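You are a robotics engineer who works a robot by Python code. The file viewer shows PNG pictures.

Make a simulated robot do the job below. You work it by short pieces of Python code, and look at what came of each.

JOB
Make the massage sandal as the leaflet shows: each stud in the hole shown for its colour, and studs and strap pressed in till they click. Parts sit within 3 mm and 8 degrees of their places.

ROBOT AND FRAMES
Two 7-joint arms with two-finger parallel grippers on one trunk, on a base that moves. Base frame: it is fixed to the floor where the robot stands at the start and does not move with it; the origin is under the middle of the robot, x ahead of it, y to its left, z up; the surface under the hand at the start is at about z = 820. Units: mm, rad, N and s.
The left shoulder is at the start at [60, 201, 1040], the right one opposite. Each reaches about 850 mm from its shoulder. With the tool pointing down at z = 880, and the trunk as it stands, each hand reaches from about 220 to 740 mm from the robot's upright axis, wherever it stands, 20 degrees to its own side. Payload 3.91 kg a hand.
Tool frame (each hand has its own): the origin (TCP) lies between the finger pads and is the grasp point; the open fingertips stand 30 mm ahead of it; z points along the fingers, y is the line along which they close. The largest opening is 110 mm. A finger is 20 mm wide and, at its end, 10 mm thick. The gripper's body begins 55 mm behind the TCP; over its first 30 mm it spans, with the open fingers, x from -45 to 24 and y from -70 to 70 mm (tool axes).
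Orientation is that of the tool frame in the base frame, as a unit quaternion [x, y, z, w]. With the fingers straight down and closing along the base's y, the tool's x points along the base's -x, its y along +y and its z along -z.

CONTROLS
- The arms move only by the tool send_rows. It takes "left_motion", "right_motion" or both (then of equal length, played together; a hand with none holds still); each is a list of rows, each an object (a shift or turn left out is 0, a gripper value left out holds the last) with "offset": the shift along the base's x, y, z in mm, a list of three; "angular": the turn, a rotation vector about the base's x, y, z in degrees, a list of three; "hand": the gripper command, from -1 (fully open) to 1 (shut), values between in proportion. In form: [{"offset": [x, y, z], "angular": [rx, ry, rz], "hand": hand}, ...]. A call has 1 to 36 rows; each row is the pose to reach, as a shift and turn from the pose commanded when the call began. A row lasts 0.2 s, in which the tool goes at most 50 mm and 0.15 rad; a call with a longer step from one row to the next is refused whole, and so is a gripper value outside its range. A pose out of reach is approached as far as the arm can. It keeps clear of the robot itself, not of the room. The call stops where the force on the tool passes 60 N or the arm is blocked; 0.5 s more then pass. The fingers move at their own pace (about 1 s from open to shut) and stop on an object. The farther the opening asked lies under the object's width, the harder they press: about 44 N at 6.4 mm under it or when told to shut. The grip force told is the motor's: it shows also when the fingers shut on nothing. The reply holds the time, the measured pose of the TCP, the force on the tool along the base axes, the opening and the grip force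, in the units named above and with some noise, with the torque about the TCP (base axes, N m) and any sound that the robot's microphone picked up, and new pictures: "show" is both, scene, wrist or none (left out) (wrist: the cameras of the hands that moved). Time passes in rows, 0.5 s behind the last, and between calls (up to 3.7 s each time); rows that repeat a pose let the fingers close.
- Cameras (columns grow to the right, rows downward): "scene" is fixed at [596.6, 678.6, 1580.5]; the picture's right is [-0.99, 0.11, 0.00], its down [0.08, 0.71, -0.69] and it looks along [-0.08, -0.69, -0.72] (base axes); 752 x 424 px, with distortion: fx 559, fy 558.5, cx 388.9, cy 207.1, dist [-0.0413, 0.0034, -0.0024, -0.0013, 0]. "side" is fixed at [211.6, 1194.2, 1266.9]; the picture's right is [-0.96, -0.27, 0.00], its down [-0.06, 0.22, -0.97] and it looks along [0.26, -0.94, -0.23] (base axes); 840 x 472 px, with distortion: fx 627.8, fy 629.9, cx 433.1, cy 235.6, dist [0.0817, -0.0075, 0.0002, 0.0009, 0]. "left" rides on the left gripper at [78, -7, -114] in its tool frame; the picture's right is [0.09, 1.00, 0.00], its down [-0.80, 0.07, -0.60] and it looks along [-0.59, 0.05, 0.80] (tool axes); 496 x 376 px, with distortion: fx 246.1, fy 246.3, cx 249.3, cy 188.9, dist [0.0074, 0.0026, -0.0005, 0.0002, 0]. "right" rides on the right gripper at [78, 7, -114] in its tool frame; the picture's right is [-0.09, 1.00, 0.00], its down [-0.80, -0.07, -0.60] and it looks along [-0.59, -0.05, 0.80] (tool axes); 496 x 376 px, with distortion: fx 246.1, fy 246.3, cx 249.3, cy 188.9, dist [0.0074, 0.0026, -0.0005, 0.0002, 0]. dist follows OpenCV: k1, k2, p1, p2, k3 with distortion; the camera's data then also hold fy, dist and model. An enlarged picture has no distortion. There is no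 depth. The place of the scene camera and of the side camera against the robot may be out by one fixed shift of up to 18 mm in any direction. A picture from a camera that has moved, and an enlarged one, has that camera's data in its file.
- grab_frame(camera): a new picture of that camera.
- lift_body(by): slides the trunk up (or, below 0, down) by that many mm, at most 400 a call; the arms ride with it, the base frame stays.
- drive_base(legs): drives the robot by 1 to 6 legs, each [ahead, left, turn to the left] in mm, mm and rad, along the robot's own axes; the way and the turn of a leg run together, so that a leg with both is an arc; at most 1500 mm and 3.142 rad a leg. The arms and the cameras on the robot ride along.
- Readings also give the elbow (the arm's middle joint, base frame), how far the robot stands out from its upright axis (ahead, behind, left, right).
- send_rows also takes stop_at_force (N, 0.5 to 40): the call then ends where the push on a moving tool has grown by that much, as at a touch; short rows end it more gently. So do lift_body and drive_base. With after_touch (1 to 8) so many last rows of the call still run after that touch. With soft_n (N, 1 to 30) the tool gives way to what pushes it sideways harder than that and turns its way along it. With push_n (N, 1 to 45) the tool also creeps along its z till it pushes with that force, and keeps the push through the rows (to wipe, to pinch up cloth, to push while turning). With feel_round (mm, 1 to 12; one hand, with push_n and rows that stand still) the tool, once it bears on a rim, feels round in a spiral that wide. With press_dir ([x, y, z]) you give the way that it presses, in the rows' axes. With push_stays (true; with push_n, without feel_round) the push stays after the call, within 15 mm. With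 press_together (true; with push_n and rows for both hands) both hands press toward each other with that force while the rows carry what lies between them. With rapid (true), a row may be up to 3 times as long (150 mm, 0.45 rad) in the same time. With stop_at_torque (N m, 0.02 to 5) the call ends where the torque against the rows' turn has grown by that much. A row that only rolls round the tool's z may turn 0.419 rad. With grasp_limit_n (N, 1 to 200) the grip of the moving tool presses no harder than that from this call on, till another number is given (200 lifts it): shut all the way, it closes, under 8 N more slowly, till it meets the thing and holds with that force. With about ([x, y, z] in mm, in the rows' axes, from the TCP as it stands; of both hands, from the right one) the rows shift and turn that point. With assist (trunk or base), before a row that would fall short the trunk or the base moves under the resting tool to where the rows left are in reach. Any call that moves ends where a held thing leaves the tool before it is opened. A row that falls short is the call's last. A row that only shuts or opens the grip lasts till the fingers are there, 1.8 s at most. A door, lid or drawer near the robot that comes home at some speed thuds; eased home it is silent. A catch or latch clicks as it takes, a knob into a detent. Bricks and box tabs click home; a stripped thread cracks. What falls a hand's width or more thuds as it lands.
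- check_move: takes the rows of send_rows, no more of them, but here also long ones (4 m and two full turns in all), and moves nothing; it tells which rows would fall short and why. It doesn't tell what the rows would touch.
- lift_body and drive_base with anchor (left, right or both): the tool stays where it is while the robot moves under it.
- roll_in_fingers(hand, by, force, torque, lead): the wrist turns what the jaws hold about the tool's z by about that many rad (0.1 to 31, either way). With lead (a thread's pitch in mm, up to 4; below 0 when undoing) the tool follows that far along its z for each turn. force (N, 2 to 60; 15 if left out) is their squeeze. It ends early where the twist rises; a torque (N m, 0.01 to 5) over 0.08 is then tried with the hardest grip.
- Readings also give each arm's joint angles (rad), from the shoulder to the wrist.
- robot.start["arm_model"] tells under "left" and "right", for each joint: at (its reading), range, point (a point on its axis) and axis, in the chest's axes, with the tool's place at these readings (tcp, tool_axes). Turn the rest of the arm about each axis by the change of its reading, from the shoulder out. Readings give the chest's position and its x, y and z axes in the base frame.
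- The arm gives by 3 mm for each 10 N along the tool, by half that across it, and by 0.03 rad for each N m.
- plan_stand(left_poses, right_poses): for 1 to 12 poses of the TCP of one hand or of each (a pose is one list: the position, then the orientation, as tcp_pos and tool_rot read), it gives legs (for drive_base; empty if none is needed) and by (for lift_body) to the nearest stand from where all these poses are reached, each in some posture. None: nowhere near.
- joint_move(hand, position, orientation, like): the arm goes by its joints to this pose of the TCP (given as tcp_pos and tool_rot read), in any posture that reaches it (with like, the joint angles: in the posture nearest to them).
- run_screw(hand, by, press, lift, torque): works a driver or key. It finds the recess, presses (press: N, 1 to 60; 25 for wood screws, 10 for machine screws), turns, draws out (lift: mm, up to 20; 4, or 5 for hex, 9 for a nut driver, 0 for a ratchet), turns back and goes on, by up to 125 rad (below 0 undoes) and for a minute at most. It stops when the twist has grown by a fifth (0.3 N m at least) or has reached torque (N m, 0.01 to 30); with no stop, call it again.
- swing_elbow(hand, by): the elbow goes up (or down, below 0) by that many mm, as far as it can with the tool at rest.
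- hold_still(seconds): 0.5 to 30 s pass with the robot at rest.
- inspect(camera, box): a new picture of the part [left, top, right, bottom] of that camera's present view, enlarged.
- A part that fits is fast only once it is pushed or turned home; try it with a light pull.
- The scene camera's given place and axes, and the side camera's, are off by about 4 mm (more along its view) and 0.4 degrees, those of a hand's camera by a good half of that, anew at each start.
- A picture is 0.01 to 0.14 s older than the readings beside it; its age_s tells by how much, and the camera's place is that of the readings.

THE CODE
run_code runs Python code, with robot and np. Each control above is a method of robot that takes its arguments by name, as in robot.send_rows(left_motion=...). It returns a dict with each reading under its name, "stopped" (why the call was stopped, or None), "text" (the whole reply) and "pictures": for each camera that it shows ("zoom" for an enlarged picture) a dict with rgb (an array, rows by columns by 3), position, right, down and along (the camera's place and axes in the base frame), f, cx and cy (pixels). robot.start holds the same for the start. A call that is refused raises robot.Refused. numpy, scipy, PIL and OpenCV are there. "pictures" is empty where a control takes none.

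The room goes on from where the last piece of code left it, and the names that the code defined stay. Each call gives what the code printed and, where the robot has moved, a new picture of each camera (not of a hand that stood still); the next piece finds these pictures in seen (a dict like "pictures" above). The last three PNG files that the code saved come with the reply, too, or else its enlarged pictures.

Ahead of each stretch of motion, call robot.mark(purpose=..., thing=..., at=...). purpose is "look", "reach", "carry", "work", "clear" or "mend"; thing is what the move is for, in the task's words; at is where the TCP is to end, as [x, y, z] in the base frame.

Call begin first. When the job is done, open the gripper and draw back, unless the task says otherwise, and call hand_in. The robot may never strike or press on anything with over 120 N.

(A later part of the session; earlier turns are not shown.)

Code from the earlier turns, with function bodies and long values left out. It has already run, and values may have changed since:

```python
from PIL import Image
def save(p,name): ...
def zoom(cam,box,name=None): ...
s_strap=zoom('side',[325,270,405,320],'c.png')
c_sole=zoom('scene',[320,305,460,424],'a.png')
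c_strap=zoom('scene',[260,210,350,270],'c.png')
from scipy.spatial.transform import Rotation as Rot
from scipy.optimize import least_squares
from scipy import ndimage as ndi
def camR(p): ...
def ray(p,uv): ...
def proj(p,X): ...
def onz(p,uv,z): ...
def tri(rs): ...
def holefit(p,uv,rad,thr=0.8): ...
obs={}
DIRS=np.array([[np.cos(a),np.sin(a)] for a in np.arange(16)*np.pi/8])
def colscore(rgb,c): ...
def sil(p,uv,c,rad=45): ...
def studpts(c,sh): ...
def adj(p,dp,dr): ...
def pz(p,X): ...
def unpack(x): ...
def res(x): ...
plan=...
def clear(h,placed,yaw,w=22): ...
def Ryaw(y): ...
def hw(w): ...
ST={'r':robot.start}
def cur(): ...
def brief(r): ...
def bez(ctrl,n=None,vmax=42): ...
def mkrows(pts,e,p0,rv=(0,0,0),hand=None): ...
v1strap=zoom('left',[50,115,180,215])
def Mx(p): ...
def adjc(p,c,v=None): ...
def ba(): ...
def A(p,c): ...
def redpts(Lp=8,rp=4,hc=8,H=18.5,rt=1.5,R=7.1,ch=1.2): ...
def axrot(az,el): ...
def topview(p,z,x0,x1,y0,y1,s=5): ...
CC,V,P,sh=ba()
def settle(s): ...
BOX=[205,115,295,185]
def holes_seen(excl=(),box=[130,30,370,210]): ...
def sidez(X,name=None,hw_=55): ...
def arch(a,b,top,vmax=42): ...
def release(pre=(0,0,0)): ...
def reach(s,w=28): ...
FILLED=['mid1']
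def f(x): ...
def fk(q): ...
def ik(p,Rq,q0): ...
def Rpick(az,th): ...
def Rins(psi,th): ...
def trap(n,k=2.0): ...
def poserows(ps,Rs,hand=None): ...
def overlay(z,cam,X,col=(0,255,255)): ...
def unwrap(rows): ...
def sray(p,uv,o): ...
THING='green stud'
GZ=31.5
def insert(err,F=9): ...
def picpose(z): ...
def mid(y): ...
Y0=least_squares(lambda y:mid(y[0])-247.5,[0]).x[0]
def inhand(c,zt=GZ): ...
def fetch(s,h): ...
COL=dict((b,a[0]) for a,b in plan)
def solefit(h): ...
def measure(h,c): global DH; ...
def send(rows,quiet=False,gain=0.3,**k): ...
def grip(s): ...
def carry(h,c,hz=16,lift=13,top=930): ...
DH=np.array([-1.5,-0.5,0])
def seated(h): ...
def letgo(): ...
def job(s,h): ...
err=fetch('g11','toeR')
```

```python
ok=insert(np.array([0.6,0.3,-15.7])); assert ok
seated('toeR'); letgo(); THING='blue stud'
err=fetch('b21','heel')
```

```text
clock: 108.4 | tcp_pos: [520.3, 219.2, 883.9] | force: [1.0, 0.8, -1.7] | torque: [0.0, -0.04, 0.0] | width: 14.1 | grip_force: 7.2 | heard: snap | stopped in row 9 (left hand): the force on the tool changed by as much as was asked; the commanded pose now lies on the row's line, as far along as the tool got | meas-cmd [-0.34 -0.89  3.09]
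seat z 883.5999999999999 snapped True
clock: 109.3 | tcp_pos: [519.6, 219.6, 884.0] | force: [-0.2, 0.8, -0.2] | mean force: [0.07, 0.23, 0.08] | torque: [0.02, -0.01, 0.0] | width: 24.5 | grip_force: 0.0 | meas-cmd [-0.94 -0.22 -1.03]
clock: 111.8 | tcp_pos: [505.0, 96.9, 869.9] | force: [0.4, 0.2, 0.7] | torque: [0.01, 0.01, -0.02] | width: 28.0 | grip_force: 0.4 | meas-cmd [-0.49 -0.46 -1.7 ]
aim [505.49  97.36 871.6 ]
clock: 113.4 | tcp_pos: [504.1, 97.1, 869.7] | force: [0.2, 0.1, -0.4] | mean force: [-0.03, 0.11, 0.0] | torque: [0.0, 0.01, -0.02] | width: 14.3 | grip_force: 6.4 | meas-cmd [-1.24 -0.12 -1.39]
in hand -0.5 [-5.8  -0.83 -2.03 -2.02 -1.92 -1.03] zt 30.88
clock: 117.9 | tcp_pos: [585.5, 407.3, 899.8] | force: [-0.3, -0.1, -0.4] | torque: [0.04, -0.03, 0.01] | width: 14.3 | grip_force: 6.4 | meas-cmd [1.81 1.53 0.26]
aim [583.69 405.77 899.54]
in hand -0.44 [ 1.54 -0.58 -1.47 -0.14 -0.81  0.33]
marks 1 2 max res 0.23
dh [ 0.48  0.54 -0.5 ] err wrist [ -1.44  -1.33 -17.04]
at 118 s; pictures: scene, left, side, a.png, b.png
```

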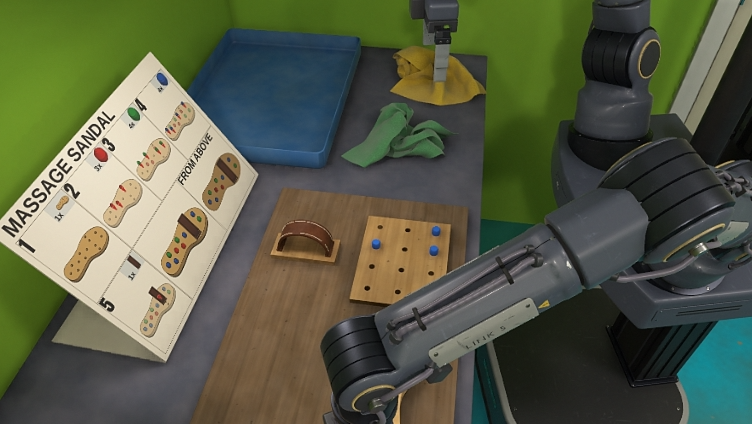

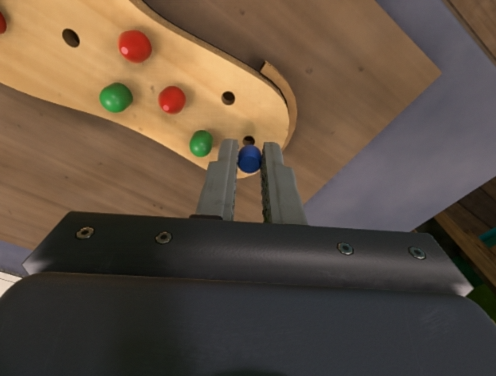

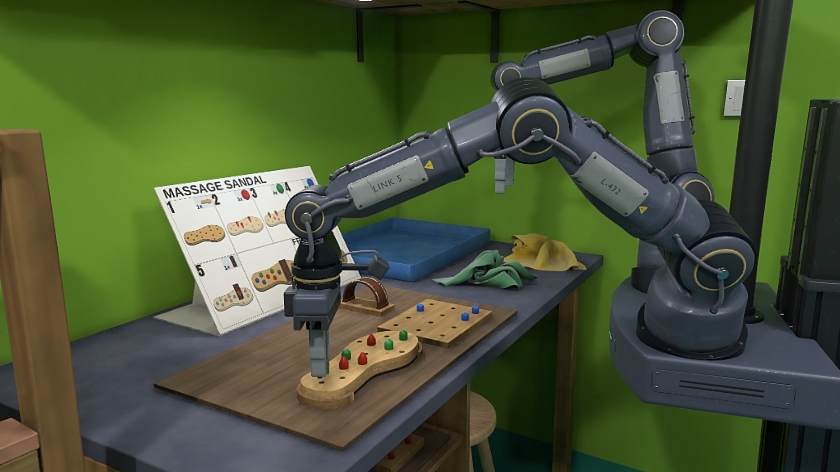

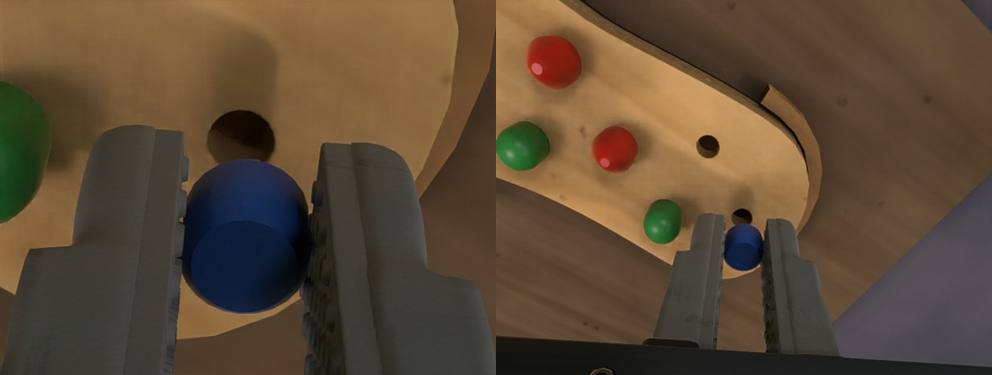

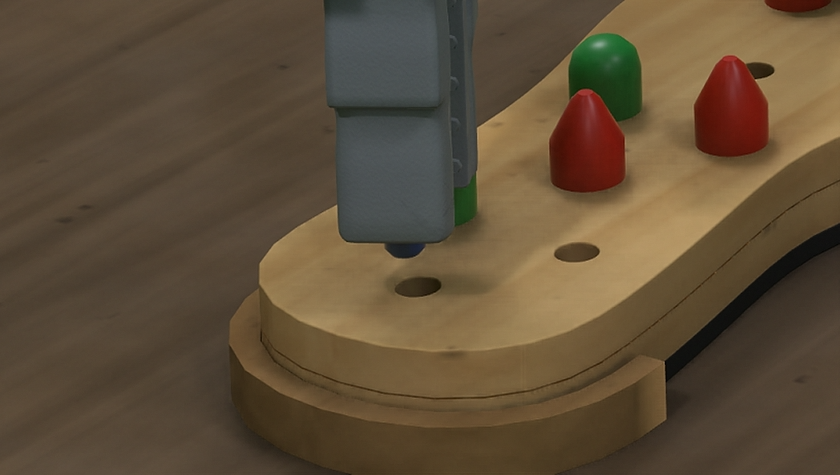

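```python
ok=insert(np.array([-1.65,-1.35,-16.8])); zoom('left',BOX,'c.png'); assert ok
seated('heel'); letgo(); DH=np.array([0.,0.5,0])
err=fetch('b12','heelR')
```

```text
clock: 119.9 | tcp_pos: [584.1, 405.6, 883.5] | force: [-0.9, 1.5, 8.3] | torque: [0.02, 0.01, -0.03] | width: 14.3 | grip_force: 6.6 | heard: snap | meas-cmd [1.52 0.72 4.68]
seat z 883.0 snapped True
clock: 120.6 | tcp_pos: [582.8, 406.3, 883.4] | force: [-0.7, 2.5, 3.5] | torque: [-0.01, 0.01, -0.03] | width: 21.1 | grip_force: 0.0 | meas-cmd [0.22 1.42 1.68]
clock: 125.1 | tcp_pos: [543.2, 40.1, 871.1] | force: [-0.3, -0.3, 0.3] | torque: [-0.02, -0.01, 0.0] | width: 28.3 | grip_force: 0.1 | meas-cmd [ 0.45 -1.23 -0.5 ]
aim [542.75  41.33 871.6 ]
clock: 126.6 | tcp_pos: [541.6, 40.2, 872.5] | force: [-0.5, 3.6, 2.0] | mean force: [-0.05, 1.14, 0.49] | torque: [0.07, 0.04, -0.02] | width: 13.9 | grip_force: 10.7 | meas-cmd [-1.29 -0.76  1.05]
in hand 0.8 [ 1.54 -0.56 -1.55 -0.26 -0.31 -0.06] zt 31.97
clock: 131.3 | tcp_pos: [563.0, 384.4, 902.0] | force: [-0.3, 0.5, -0.5] | torque: [-0.02, -0.01, 0.02] | width: 13.9 | grip_force: 11.0 | meas-cmd [1.77 0.34 1.37]
aim [561.23 384.06 900.63]
in hand 0.81 [-0.07  1.03  0.81  1.06 -0.21  0.97]
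marks 1 2 max res 0.23
dh [-0.12 -0.73  0.01] err wrist [ -1.44  -1.49 -16.76]
at 131 s; pictures: scene, left, side, c.png, a.png, b.png
```

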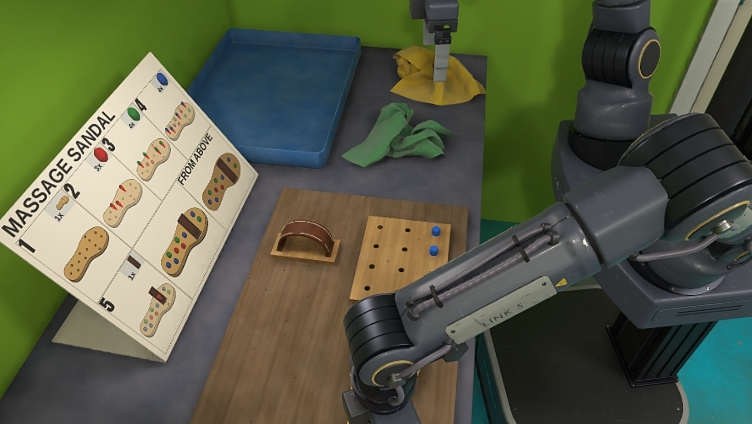

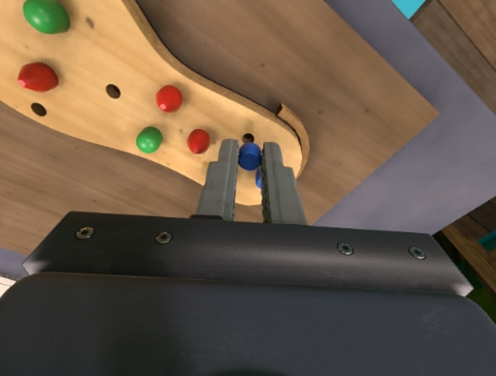

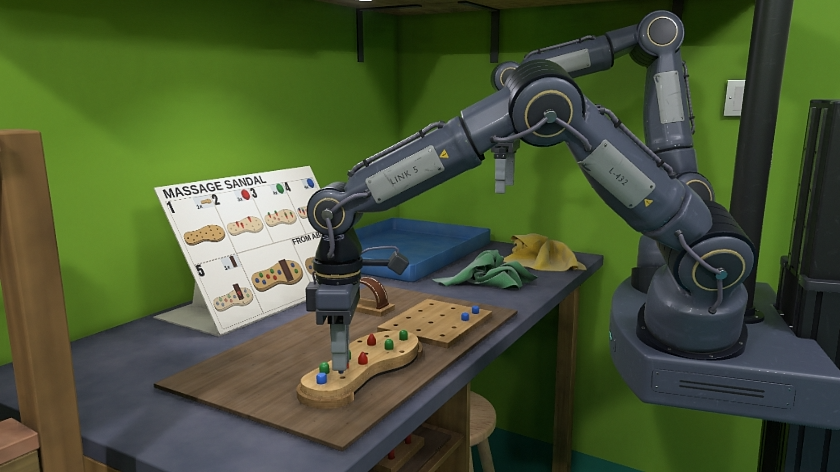

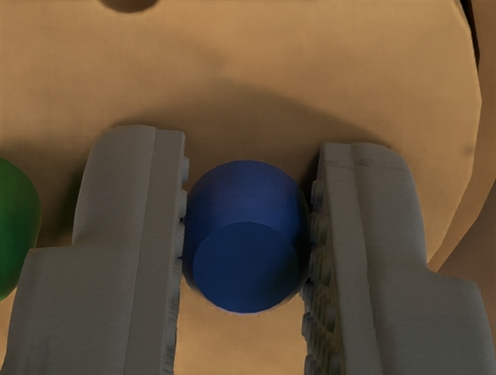

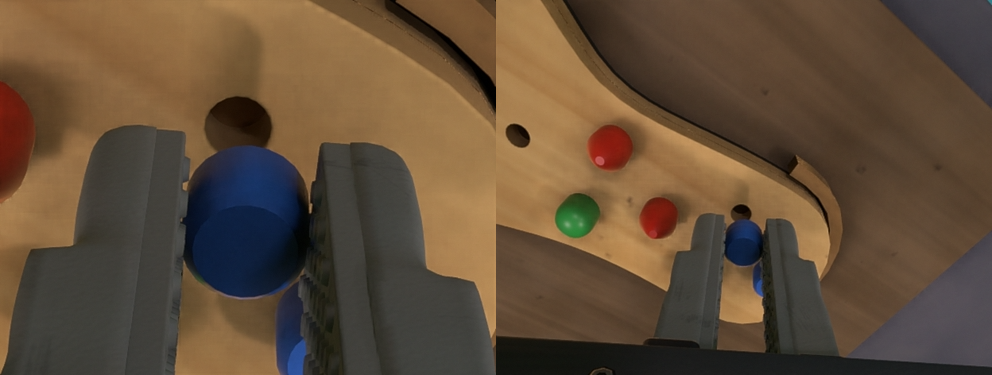

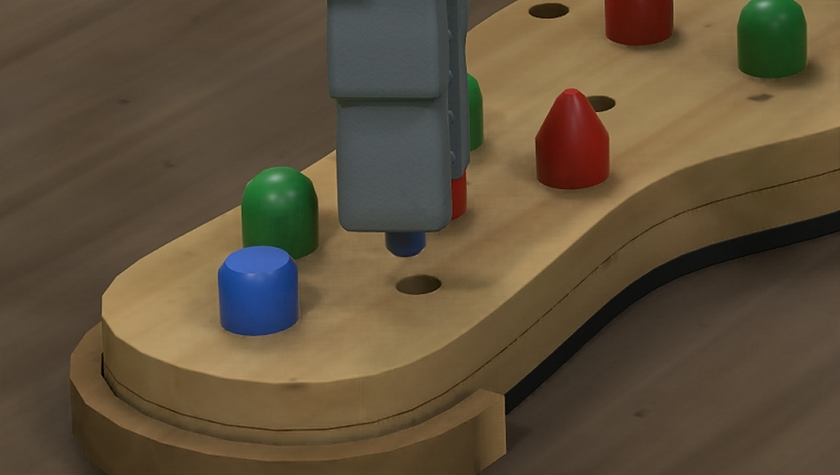

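```python
ok=insert(np.array([-1.65,-1.55,-16.3])); zoom('left',BOX,'c.png'); assert ok
seated('heelR'); letgo()
err=fetch('b10','mid2')
```

```text
clock: 133.8 | tcp_pos: [561.9, 383.1, 885.7] | force: [0.3, 1.3, 0.0] | torque: [0.01, -0.04, 0.0] | width: 13.9 | grip_force: 11.3 | heard: snap | stopped in row 9 (left hand): the force on the tool changed by as much as was asked; the commanded pose now lies on the row's line, as far along as the tool got | meas-cmd [1.79 0.49 4.96]
seat z 885.7 snapped True
clock: 134.6 | tcp_pos: [559.7, 381.7, 884.7] | force: [-0.4, -0.5, -0.2] | mean force: [0.1, 0.29, 0.29] | torque: [-0.02, -0.02, 0.0] | width: 20.8 | grip_force: 0.0 | meas-cmd [-0.95 -1.06  0.08]
clock: 138.7 | tcp_pos: [445.4, 64.0, 871.1] | force: [-0.2, -0.6, 0.4] | torque: [-0.04, 0.0, 0.03] | width: 28.0 | grip_force: 0.1 | meas-cmd [-0.54 -2.15 -0.5 ]
aim [445.94  66.15 871.6 ]
clock: 140.3 | tcp_pos: [444.4, 66.3, 871.7] | force: [1.3, 3.0, 0.0] | mean force: [-0.11, 0.57, 0.21] | torque: [0.09, -0.02, -0.01] | width: 13.8 | grip_force: 11.6 | meas-cmd [-1.38  0.79  0.25]
in hand 0.01 [-13.45  -1.14  -1.66  -1.79  -2.29  -1.18] zt 31.73
clock: 144.2 | tcp_pos: [557.7, 293.9, 901.5] | force: [0.1, -0.2, 0.9] | torque: [0.02, 0.01, 0.03] | width: 13.7 | grip_force: 11.0 | meas-cmd [-0.83  0.47  1.11]
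aim [558.53 293.43 900.39]
in hand 0.1 [ 0.44 -0.73 -1.24 -0.16 -1.34  0.03]
marks 3 4 max res 0.46
dh [ 0.26 -3.12  0.78] err wrist [  1.21  -1.63 -16.71]
at 144 s; pictures: scene, left, side, c.png, a.png, b.png
```

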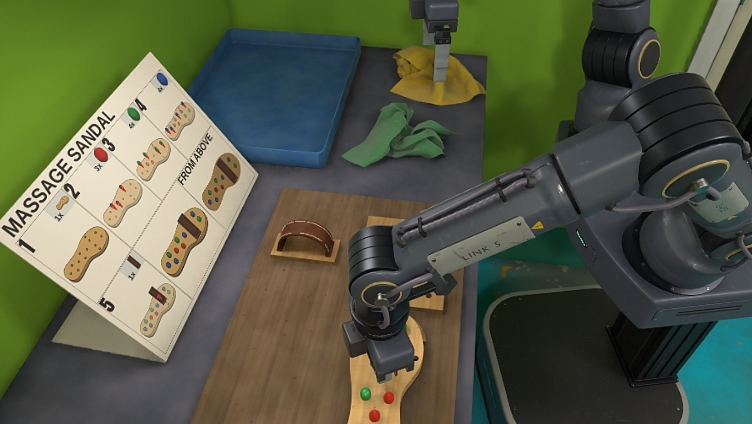

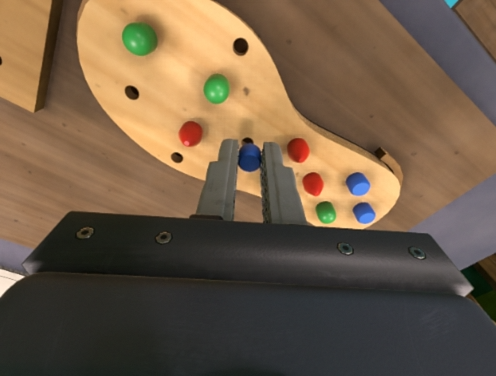

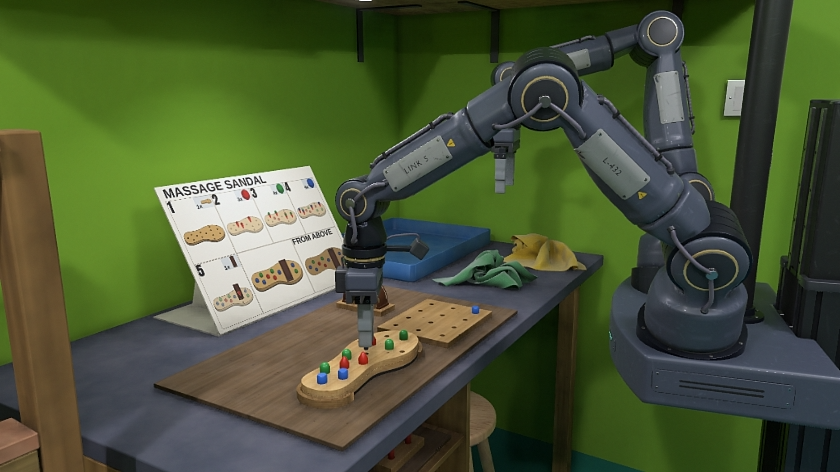

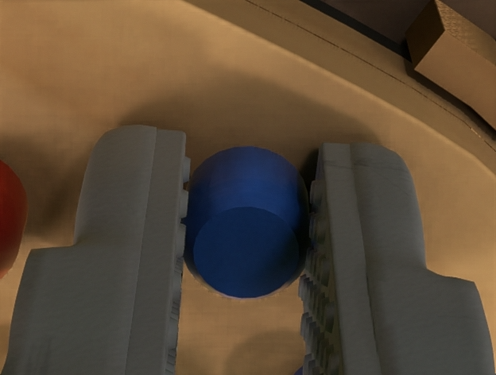

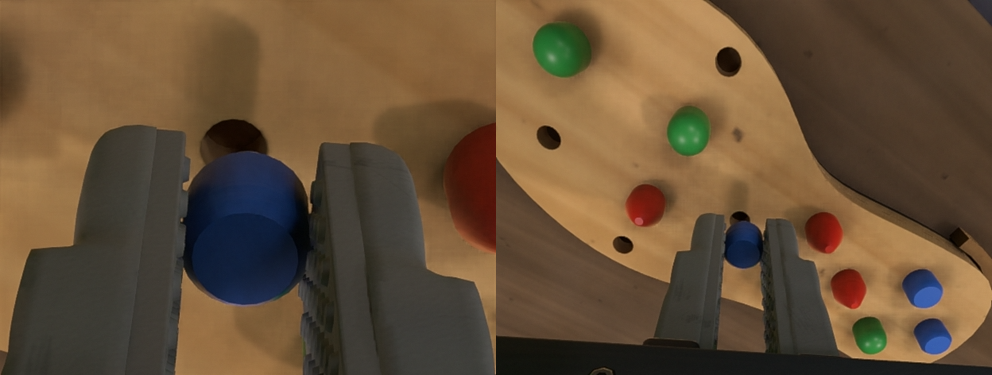

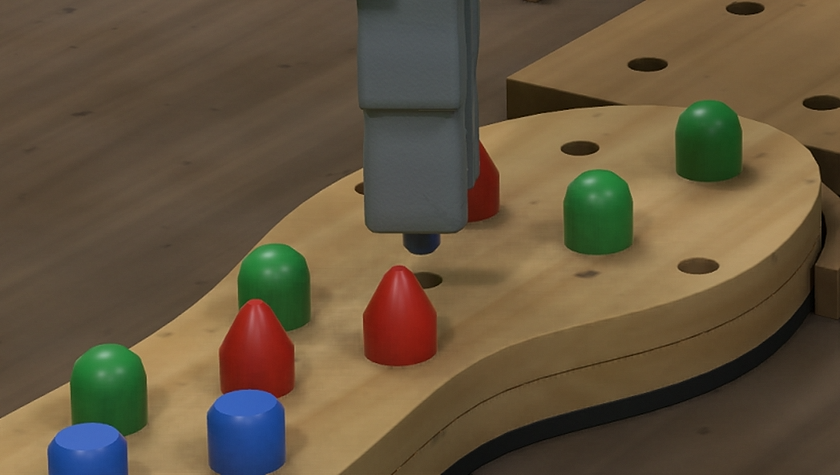

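```python
ok=insert(np.array([0.95,-1.65,-16.4])); zoom('left',BOX,'c.png'); assert ok
seated('mid2'); letgo()
err=fetch('b00','toeL')
```

```text
clock: 146.2 | tcp_pos: [558.7, 292.3, 883.7] | force: [0.1, 0.0, 5.3] | torque: [-0.03, 0.01, 0.02] | width: 13.7 | grip_force: 11.1 | heard: snap | meas-cmd [-0.53  0.38  3.38]
seat z 885.1 snapped True
clock: 147.1 | tcp_pos: [558.2, 293.4, 882.2] | force: [-1.9, 1.0, 2.3] | torque: [-0.03, 0.04, -0.01] | width: 20.7 | grip_force: 0.0 | meas-cmd [-1.03  1.48  0.02]
clock: 151.0 | tcp_pos: [435.0, 22.1, 871.7] | force: [-0.2, 0.1, -0.1] | torque: [0.0, 0.01, -0.01] | width: 28.3 | grip_force: 0.0 | meas-cmd [ 0.23 -0.48  0.1 ]
aim [434.77  22.58 871.6 ]
clock: 152.6 | tcp_pos: [435.0, 23.6, 872.3] | force: [0.4, 0.5, 2.4] | mean force: [-0.05, 0.57, 0.59] | torque: [0.02, -0.01, -0.03] | width: 14.0 | grip_force: 11.4 | meas-cmd [0.16 1.17 0.67]
in hand 1.24 [ 2.09 -0.41 -0.93  0.02 -0.23  0.27] zt 32.03
clock: 156.2 | tcp_pos: [554.3, 215.8, 900.5] | force: [0.8, -0.5, -0.3] | torque: [0.01, -0.04, -0.05] | width: 14.0 | grip_force: 11.3 | meas-cmd [ 1.56  1.21 -0.19]
aim [552.74 214.59 900.69]
in hand 1.21 [ 2.18 -0.53 -1.02  0.54 -0.81  0.22]
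marks 1 3 max res 0.54
dh [-0.42 -1.14 -1.78] err wrist [ -2.26  -0.3  -17.07]
at 156 s; pictures: scene, left, side, c.png, a.png, b.png
```

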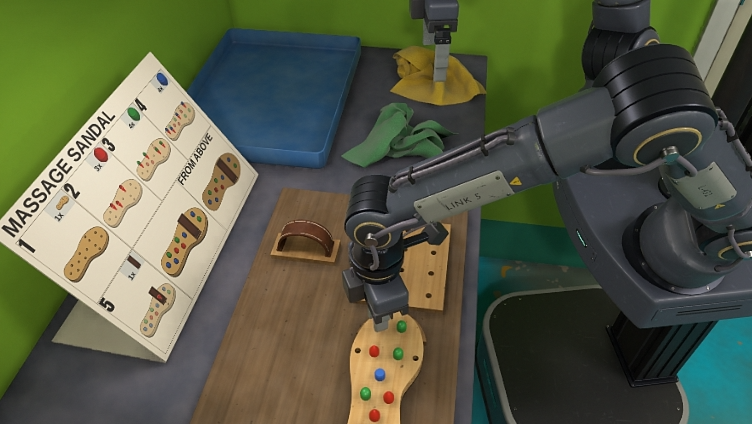

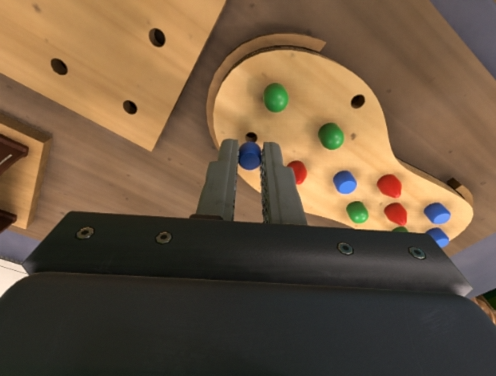

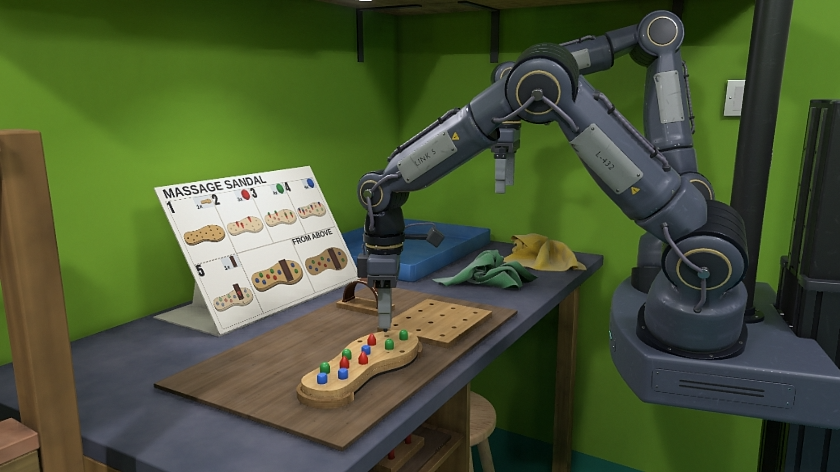

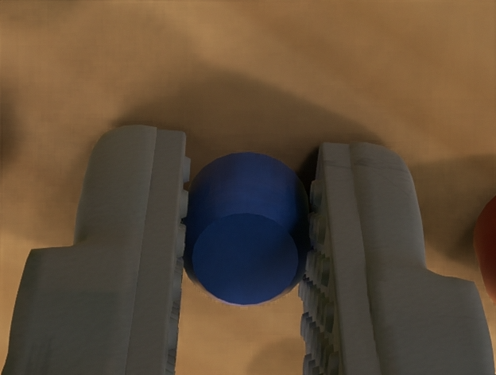

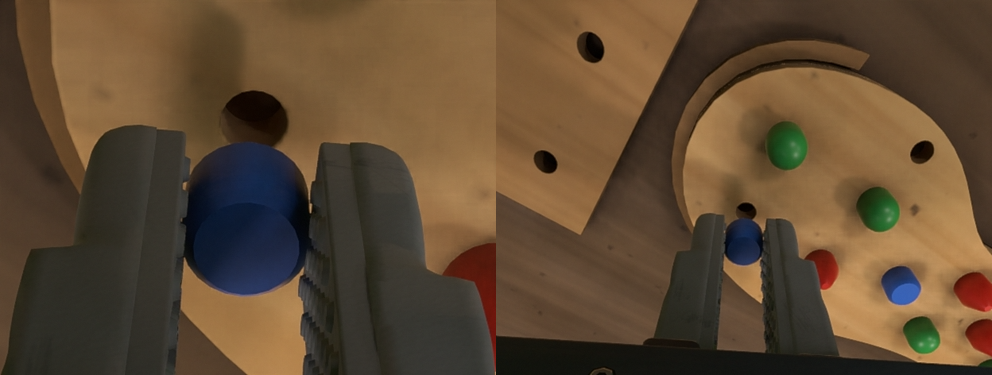

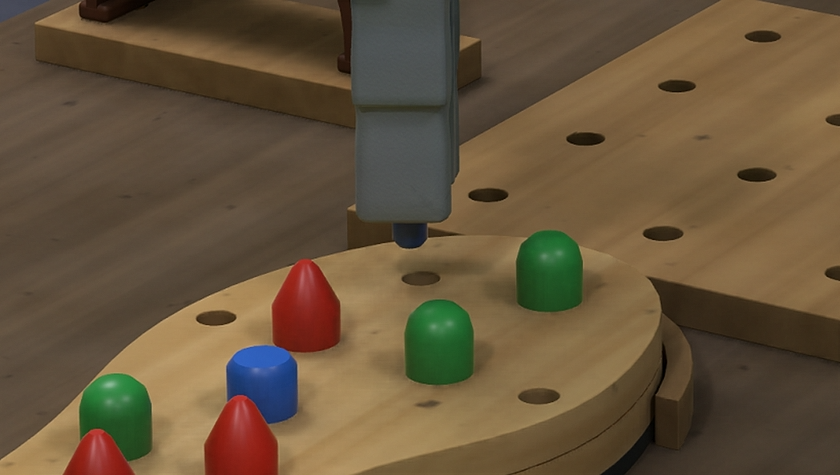

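```python
ok=insert(np.array([-2.25,-0.3,-17.0])); assert ok
seated('toeL')
ps_,pc_=A(s_strap,'side'),A(c_strap,'scene')
cs=[tri([ray(ps_,a),ray(pc_,b)])[0] for a,b in [((147,308),(135,311)),((573,398),(583,365)),((703,329),(625,208)),((555,315),(540,288)),((624,279),(563,207))]]
print(np.array(cs)); SC=(cs[0]+cs[2])/2; print(SC,np.degrees(np.arctan2(*(cs[0]-cs[1])[[1,0]])))
v=P['strapL']-P['strapR']; print(np.linalg.norm(v),np.degrees(np.arctan2(v[1],v[0])))
def stitch(p,box):
    f=p['rgb'].astype(float); m=(f[...,2]>115)&(f[...,0]>150)&(f[...,2]>0.68*f[...,0])
    brown=ndi.binary_dilation(ndi.binary_opening((f[...,0]>1.45*f[...,1])&(f[...,0]<135),iterations=2),iterations=6)
    ys,xs=np.nonzero(m&brown&(ndi.binary_dilation(ndi.binary_opening(m,iterations=4),iterations=3)==0)); k=(xs>box[0])&(xs<box[2])&(ys>box[1])&(ys<box[3]); return np.c_[xs[k],ys[k]][::4]
st=[(ps_,stitch(s_strap,(385,60,640,320))),(pc_,stitch(c_strap,(185,70,570,292)))]
tt=np.linspace(0,np.pi,900)
def arc(x,s): return Rot.from_euler('z',x[2],degrees=True).apply(np.c_[x[3]*np.cos(tt),np.full(len(tt),s*x[5]),x[6]+x[4]*np.sin(tt)])+[x[0],x[1],839.8]
from scipy.spatial import cKDTree
def f(x): return np.concatenate([cKDTree(pz(p,np.r_[arc(x,1),arc(x,-1)])).query(uv)[0] for p,uv in st]+[[x[6]*.5]])
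so=least_squares(f,[SC[0],SC[1],-14.4,45,48,10.5,0],loss='soft_l1',diff_step=1e-4,x_scale=1); print([len(u) for p,u in st],so.x,np.abs(so.fun).mean()); SX=so.x
x2=SX.copy(); x2[5]=14
X=np.r_[arc(SX,1),arc(SX,-1),arc(x2,1),arc(x2,-1)][::25]
Image.fromarray(overlay(s_strap,'side',X)).save('a.png'); Image.fromarray(overlay(c_strap,'scene',X)).save('b.png'); Image.fromarray(overlay(v1strap,'left',X)).save('c.png')
```

```text
clock: 158.7 | tcp_pos: [551.6, 215.3, 884.5] | force: [0.3, 0.5, -0.2] | torque: [0.01, -0.02, -0.01] | width: 14.0 | grip_force: 12.0 | heard: snap | stopped in row 9 (left hand): the force on the tool changed by as much as was asked; the commanded pose now lies on the row's line, as far along as the tool got | meas-cmd [0.64 0.64 4.87]
seat z 883.5 snapped True
[[723.61  41.12 839.49]
 [615.32  69.26 839.5 ]
 [603.16  20.4  839.42]
 [624.39  54.5  851.9 ]
 [617.93  29.49 852.24]]
[663.38  30.76 839.46] -14.569009833255882
84.94394643911734 -14.373093170962527
[376, 533] [663.83  30.91 -14.32  44.52  43.13  13.01   8.68] 0.80282233735033
at 159 s; pictures: scene, left, side, a.png, b.png, c.png
```

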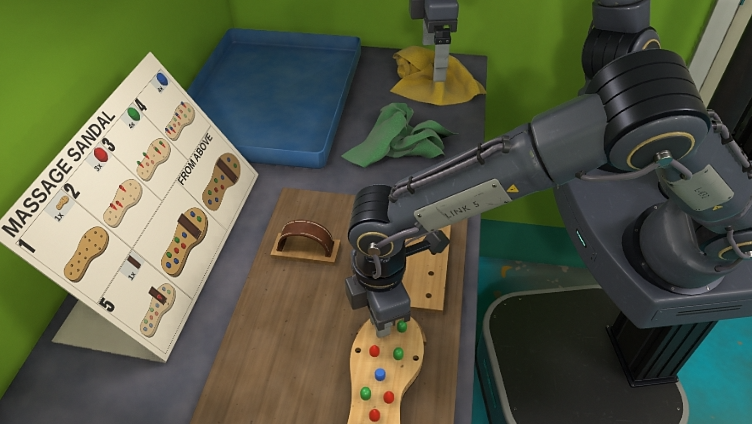

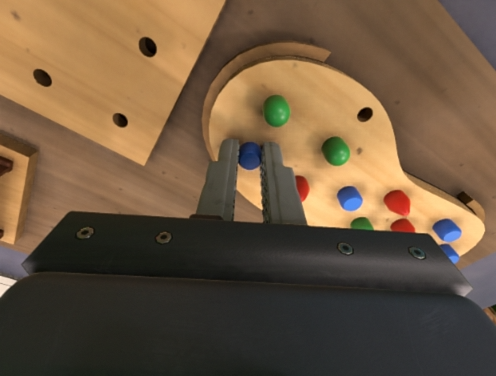

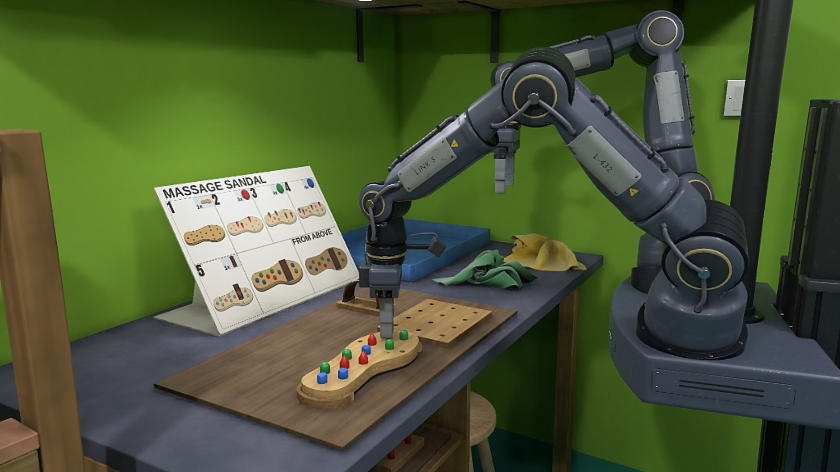

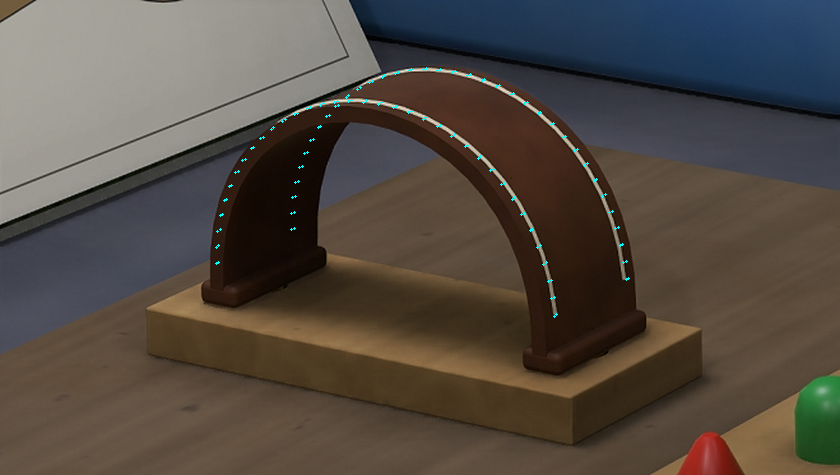

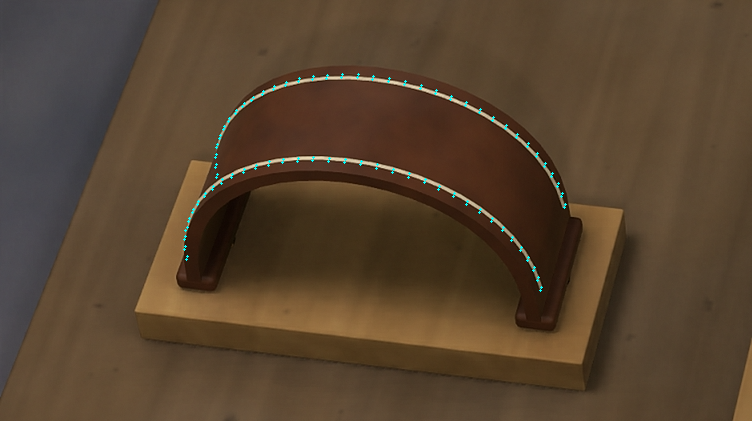

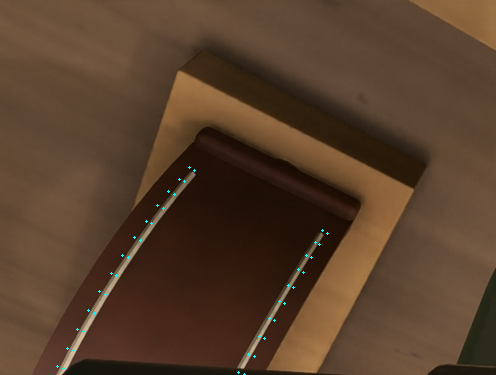

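```python
letgo(); THING='strap'
SY=-14.35; SG=60; S0=np.array([663.7,30.9,839.8]); Rt=Ryaw(SY)
p0=ST['cm'].copy(); q0=cur()[1]; tgt=S0+[0,0,SG]
robot.mark(purpose='reach',thing=THING,at=tgt.tolist())
pts,e=arch(p0+[0,0,20],tgt+[0,0,26],962)
rv=(Rt*q0.inv()).as_rotvec(degrees=True)
rows=[dict(offset=[0,0,z]) for z in (6,20)]+mkrows(pts,e,p0,rv,hand=hw(50))+[dict(offset=(tgt-p0+[0,0,z]).tolist(),angular=rv.tolist()) for z in (16,7,2,0)]
t=robot.check_move(left_motion=rows)['text']; print(t); assert 'every row' in t
r=send(rows); print(tgt,(Rt*cur()[1].inv()).as_rotvec(degrees=True))
z=zoom('left',[170,70,330,220]); X=np.r_[arc(SX,1),arc(SX,-1)][::25]; Image.fromarray(overlay(z,'left',X)).save('a.png')
zoom('side',[315,255,415,320],'b.png'); zoom('scene',[255,200,355,270],'c.png');
```

```text
clock: 159.2 | tcp_pos: [551.5, 215.4, 884.8] | force: [-0.1, 0.2, -0.3] | mean force: [-0.04, -0.08, 0.11] | torque: [0.02, -0.03, 0.0] | width: 20.9 | grip_force: 0.1 | meas-cmd [0.35 0.55 0.11]
every row is in reach
clock: 163.3 | tcp_pos: [664.0, 30.0, 899.1] | force: [-0.5, -0.4, 0.2] | torque: [0.03, -0.03, -0.01] | width: 50.0 | grip_force: 0.1 | meas-cmd [ 0.3 -0.9 -0.7]
[663.7  30.9 899.8] [0.01 0.11 0.13]
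at 163 s; pictures: scene, left, side, a.png, b.png, c.png
```

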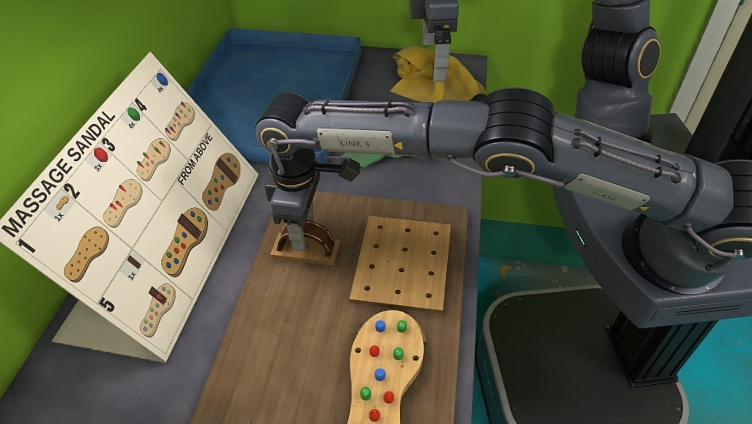

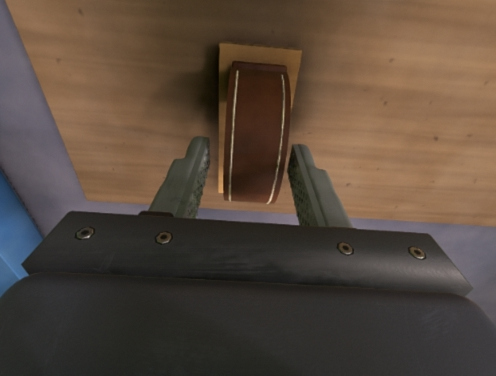

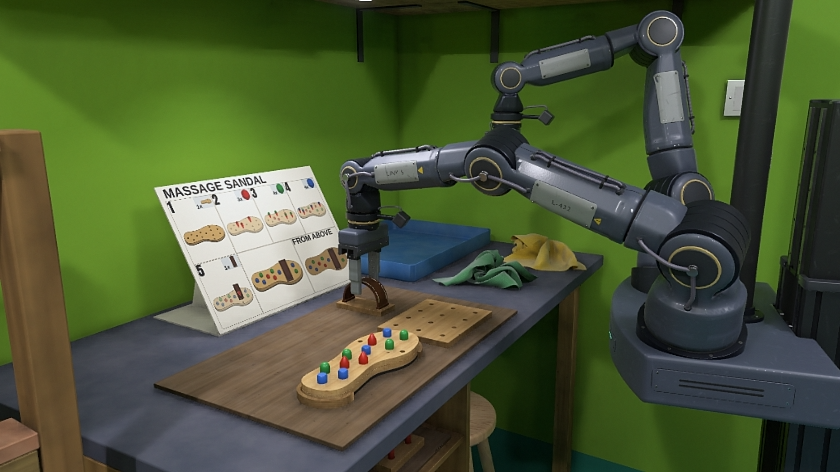

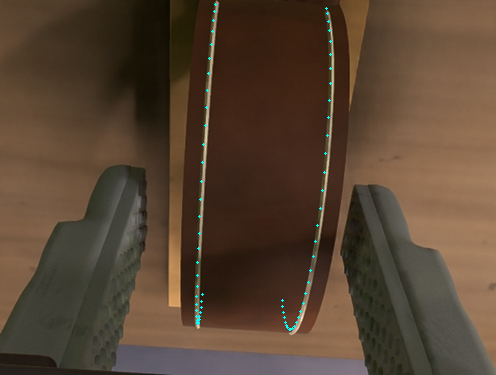

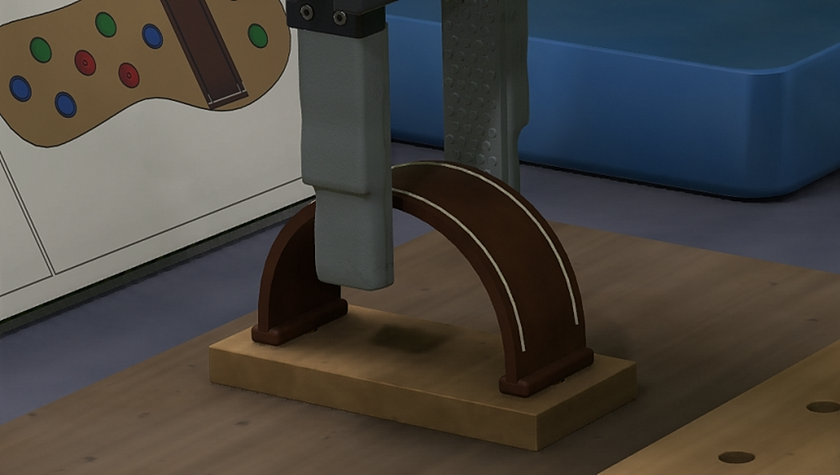

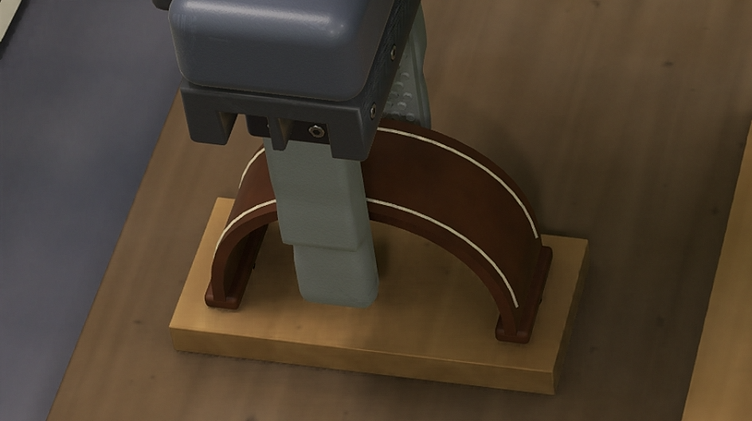

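```python
zc0=zoom('scene',[320,305,460,424]); zs0=zoom('side',[285,320,435,415])
dd_=[onz(A(zc0,'scene'),holefit(zc0,obs['scene',n][1],16)[0],852.66)-onz(A(c_sole,'scene'),obs['scene',n][1],852.66) for n in('strapR','strapL')]; print(dd_)
HR,HL=P['strapR']+dd_[0],P['strapL']+dd_[1]; HC=(HR+HL)/2; print(HC,np.degrees(np.arctan2(*(HL-HR)[[1,0]])))
r=send([dict(hand=1.0)],grasp_limit_n=24); assert 28<r['left_width']<37
kk0=zoom('left',[170,45,330,215])
p0=ST['cm'].copy(); seat=HC+(p0-S0); tgt=seat+[0,0,16]
robot.mark(purpose='carry',thing=THING,at=seat.tolist())
pts,e=arch(p0+[0,0,14],tgt+[0,0,12],962,38)
rows=[dict(offset=[0,0,z]) for z in (2,7,14)]+mkrows(pts,e,p0)+[dict(offset=(tgt-p0+[0,0,z]).tolist()) for z in (6,2,0)]
print(pts[:,1:].T)
t=robot.check_move(left_motion=rows)['text']; print(t); assert 'every row' in t
r=send(rows); print(tgt)
kk1=zoom('left',[170,45,330,215]); kw=zoom('left',[200,30,320,120])
Image.fromarray(np.hstack([kk0['rgb'],kk1['rgb'],kw['rgb']])).save('a.png')
ks=sidez(HC+[0,0,25],'b.png',60); kc=zoom('scene',[335,310,440,375],'c.png')
```

```text
[array([-0.09, -1.02,  0.  ]), array([-0.17, -1.28, -0.  ])]
[546.72 257.91 852.66] -14.553132140308596
clock: 164.8 | tcp_pos: [663.8, 30.5, 899.6] | force: [0.4, 0.6, 0.6] | mean force: [-0.01, -0.05, 0.16] | torque: [-0.01, 0.0, 0.03] | width: 33.3 | grip_force: 21.5 | meas-cmd [ 0.01 -0.13  0.01]
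[[ 30.59  30.92  43.14  70.41 101.77 135.03 168.29 199.69 227.34 249.26 257.57 257.6 ]
 [919.54 935.97 954.38 959.2  960.78 961.38 961.49 961.2  960.31 957.7  946.4  940.45]]
every row is in reach
clock: 168.7 | tcp_pos: [547.0, 257.5, 929.8] | force: [0.0, 0.3, -0.4] | torque: [-0.01, 0.01, -0.02] | width: 33.3 | grip_force: 20.9 | meas-cmd [ 0.19 -0.1   1.35]
[546.81 257.6  928.45]
at 169 s; pictures: scene, left, side, a.png, b.png, c.png
```

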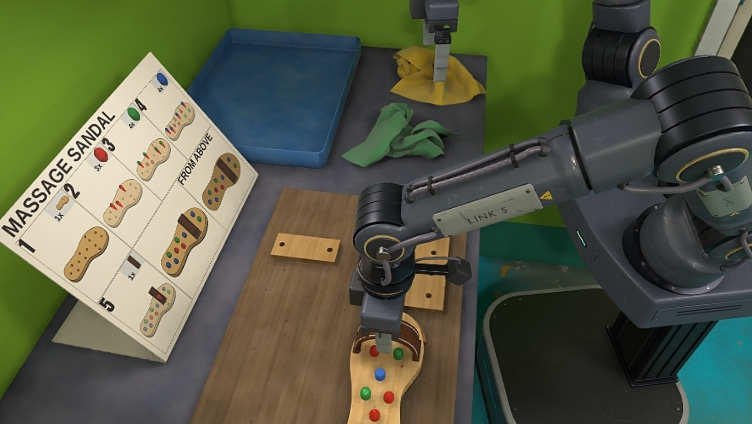

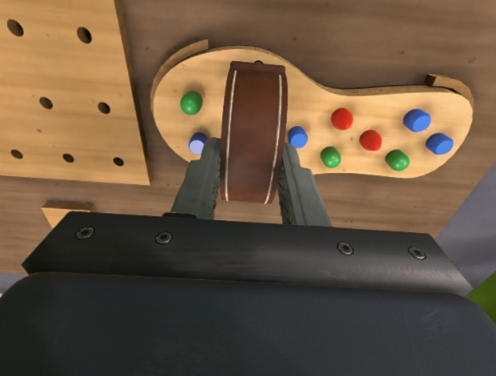

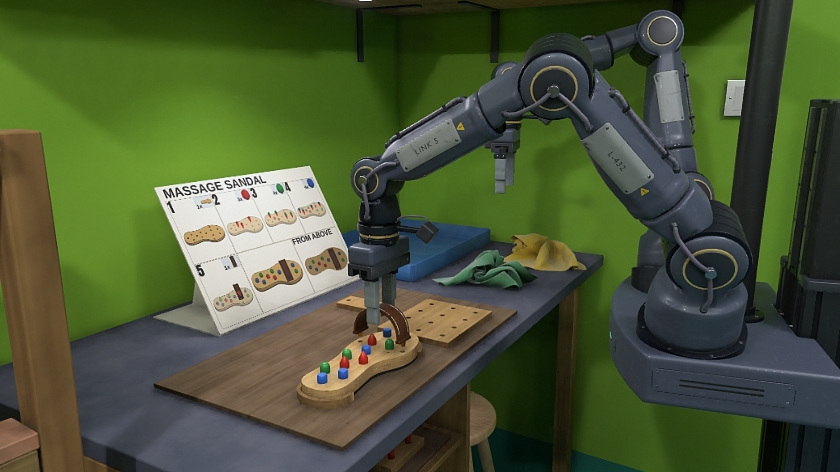

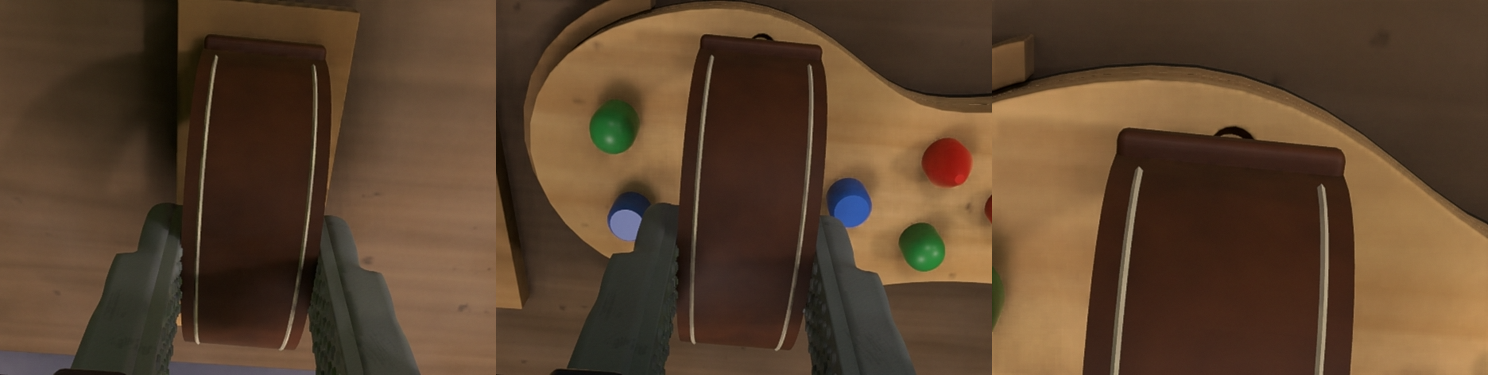

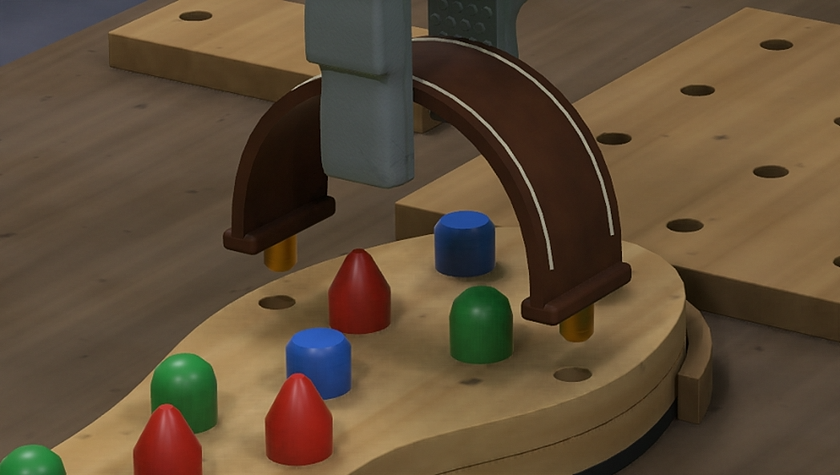

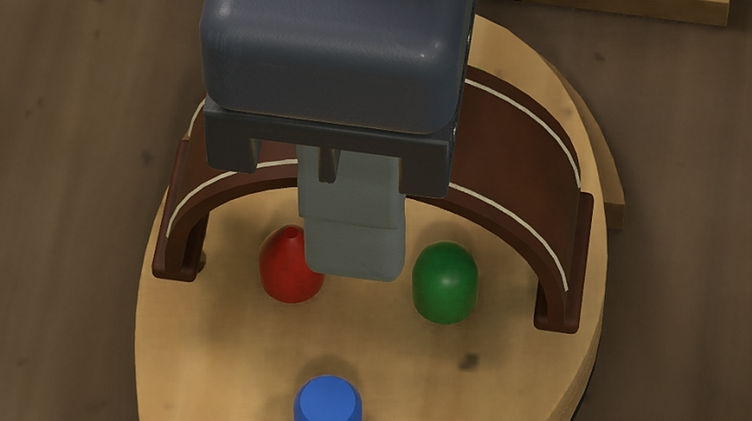

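```python
robot.mark(purpose='work',thing=THING,at=(seat+[0.85,0.7,0]).tolist())
r=send([dict(offset=[0.85,0.7,-z]) for z in (2,4,6,8,11,14,16.5,19,21,22.5)],stop_at_force=15); print(seat)
ks=sidez(HC+[0,0,25],'b.png',60); kc=zoom('scene',[335,310,440,375],'c.png')
```

```text
clock: 170.9 | tcp_pos: [547.3, 259.3, 912.6] | force: [-0.9, 0.4, 11.2] | torque: [-0.21, 0.14, -0.02] | width: 33.3 | grip_force: 21.1 | heard: snap | meas-cmd [-0.42  1.03  6.24]
[546.81 257.6  912.45]
at 171 s; pictures: scene, left, side, b.png, c.png
```

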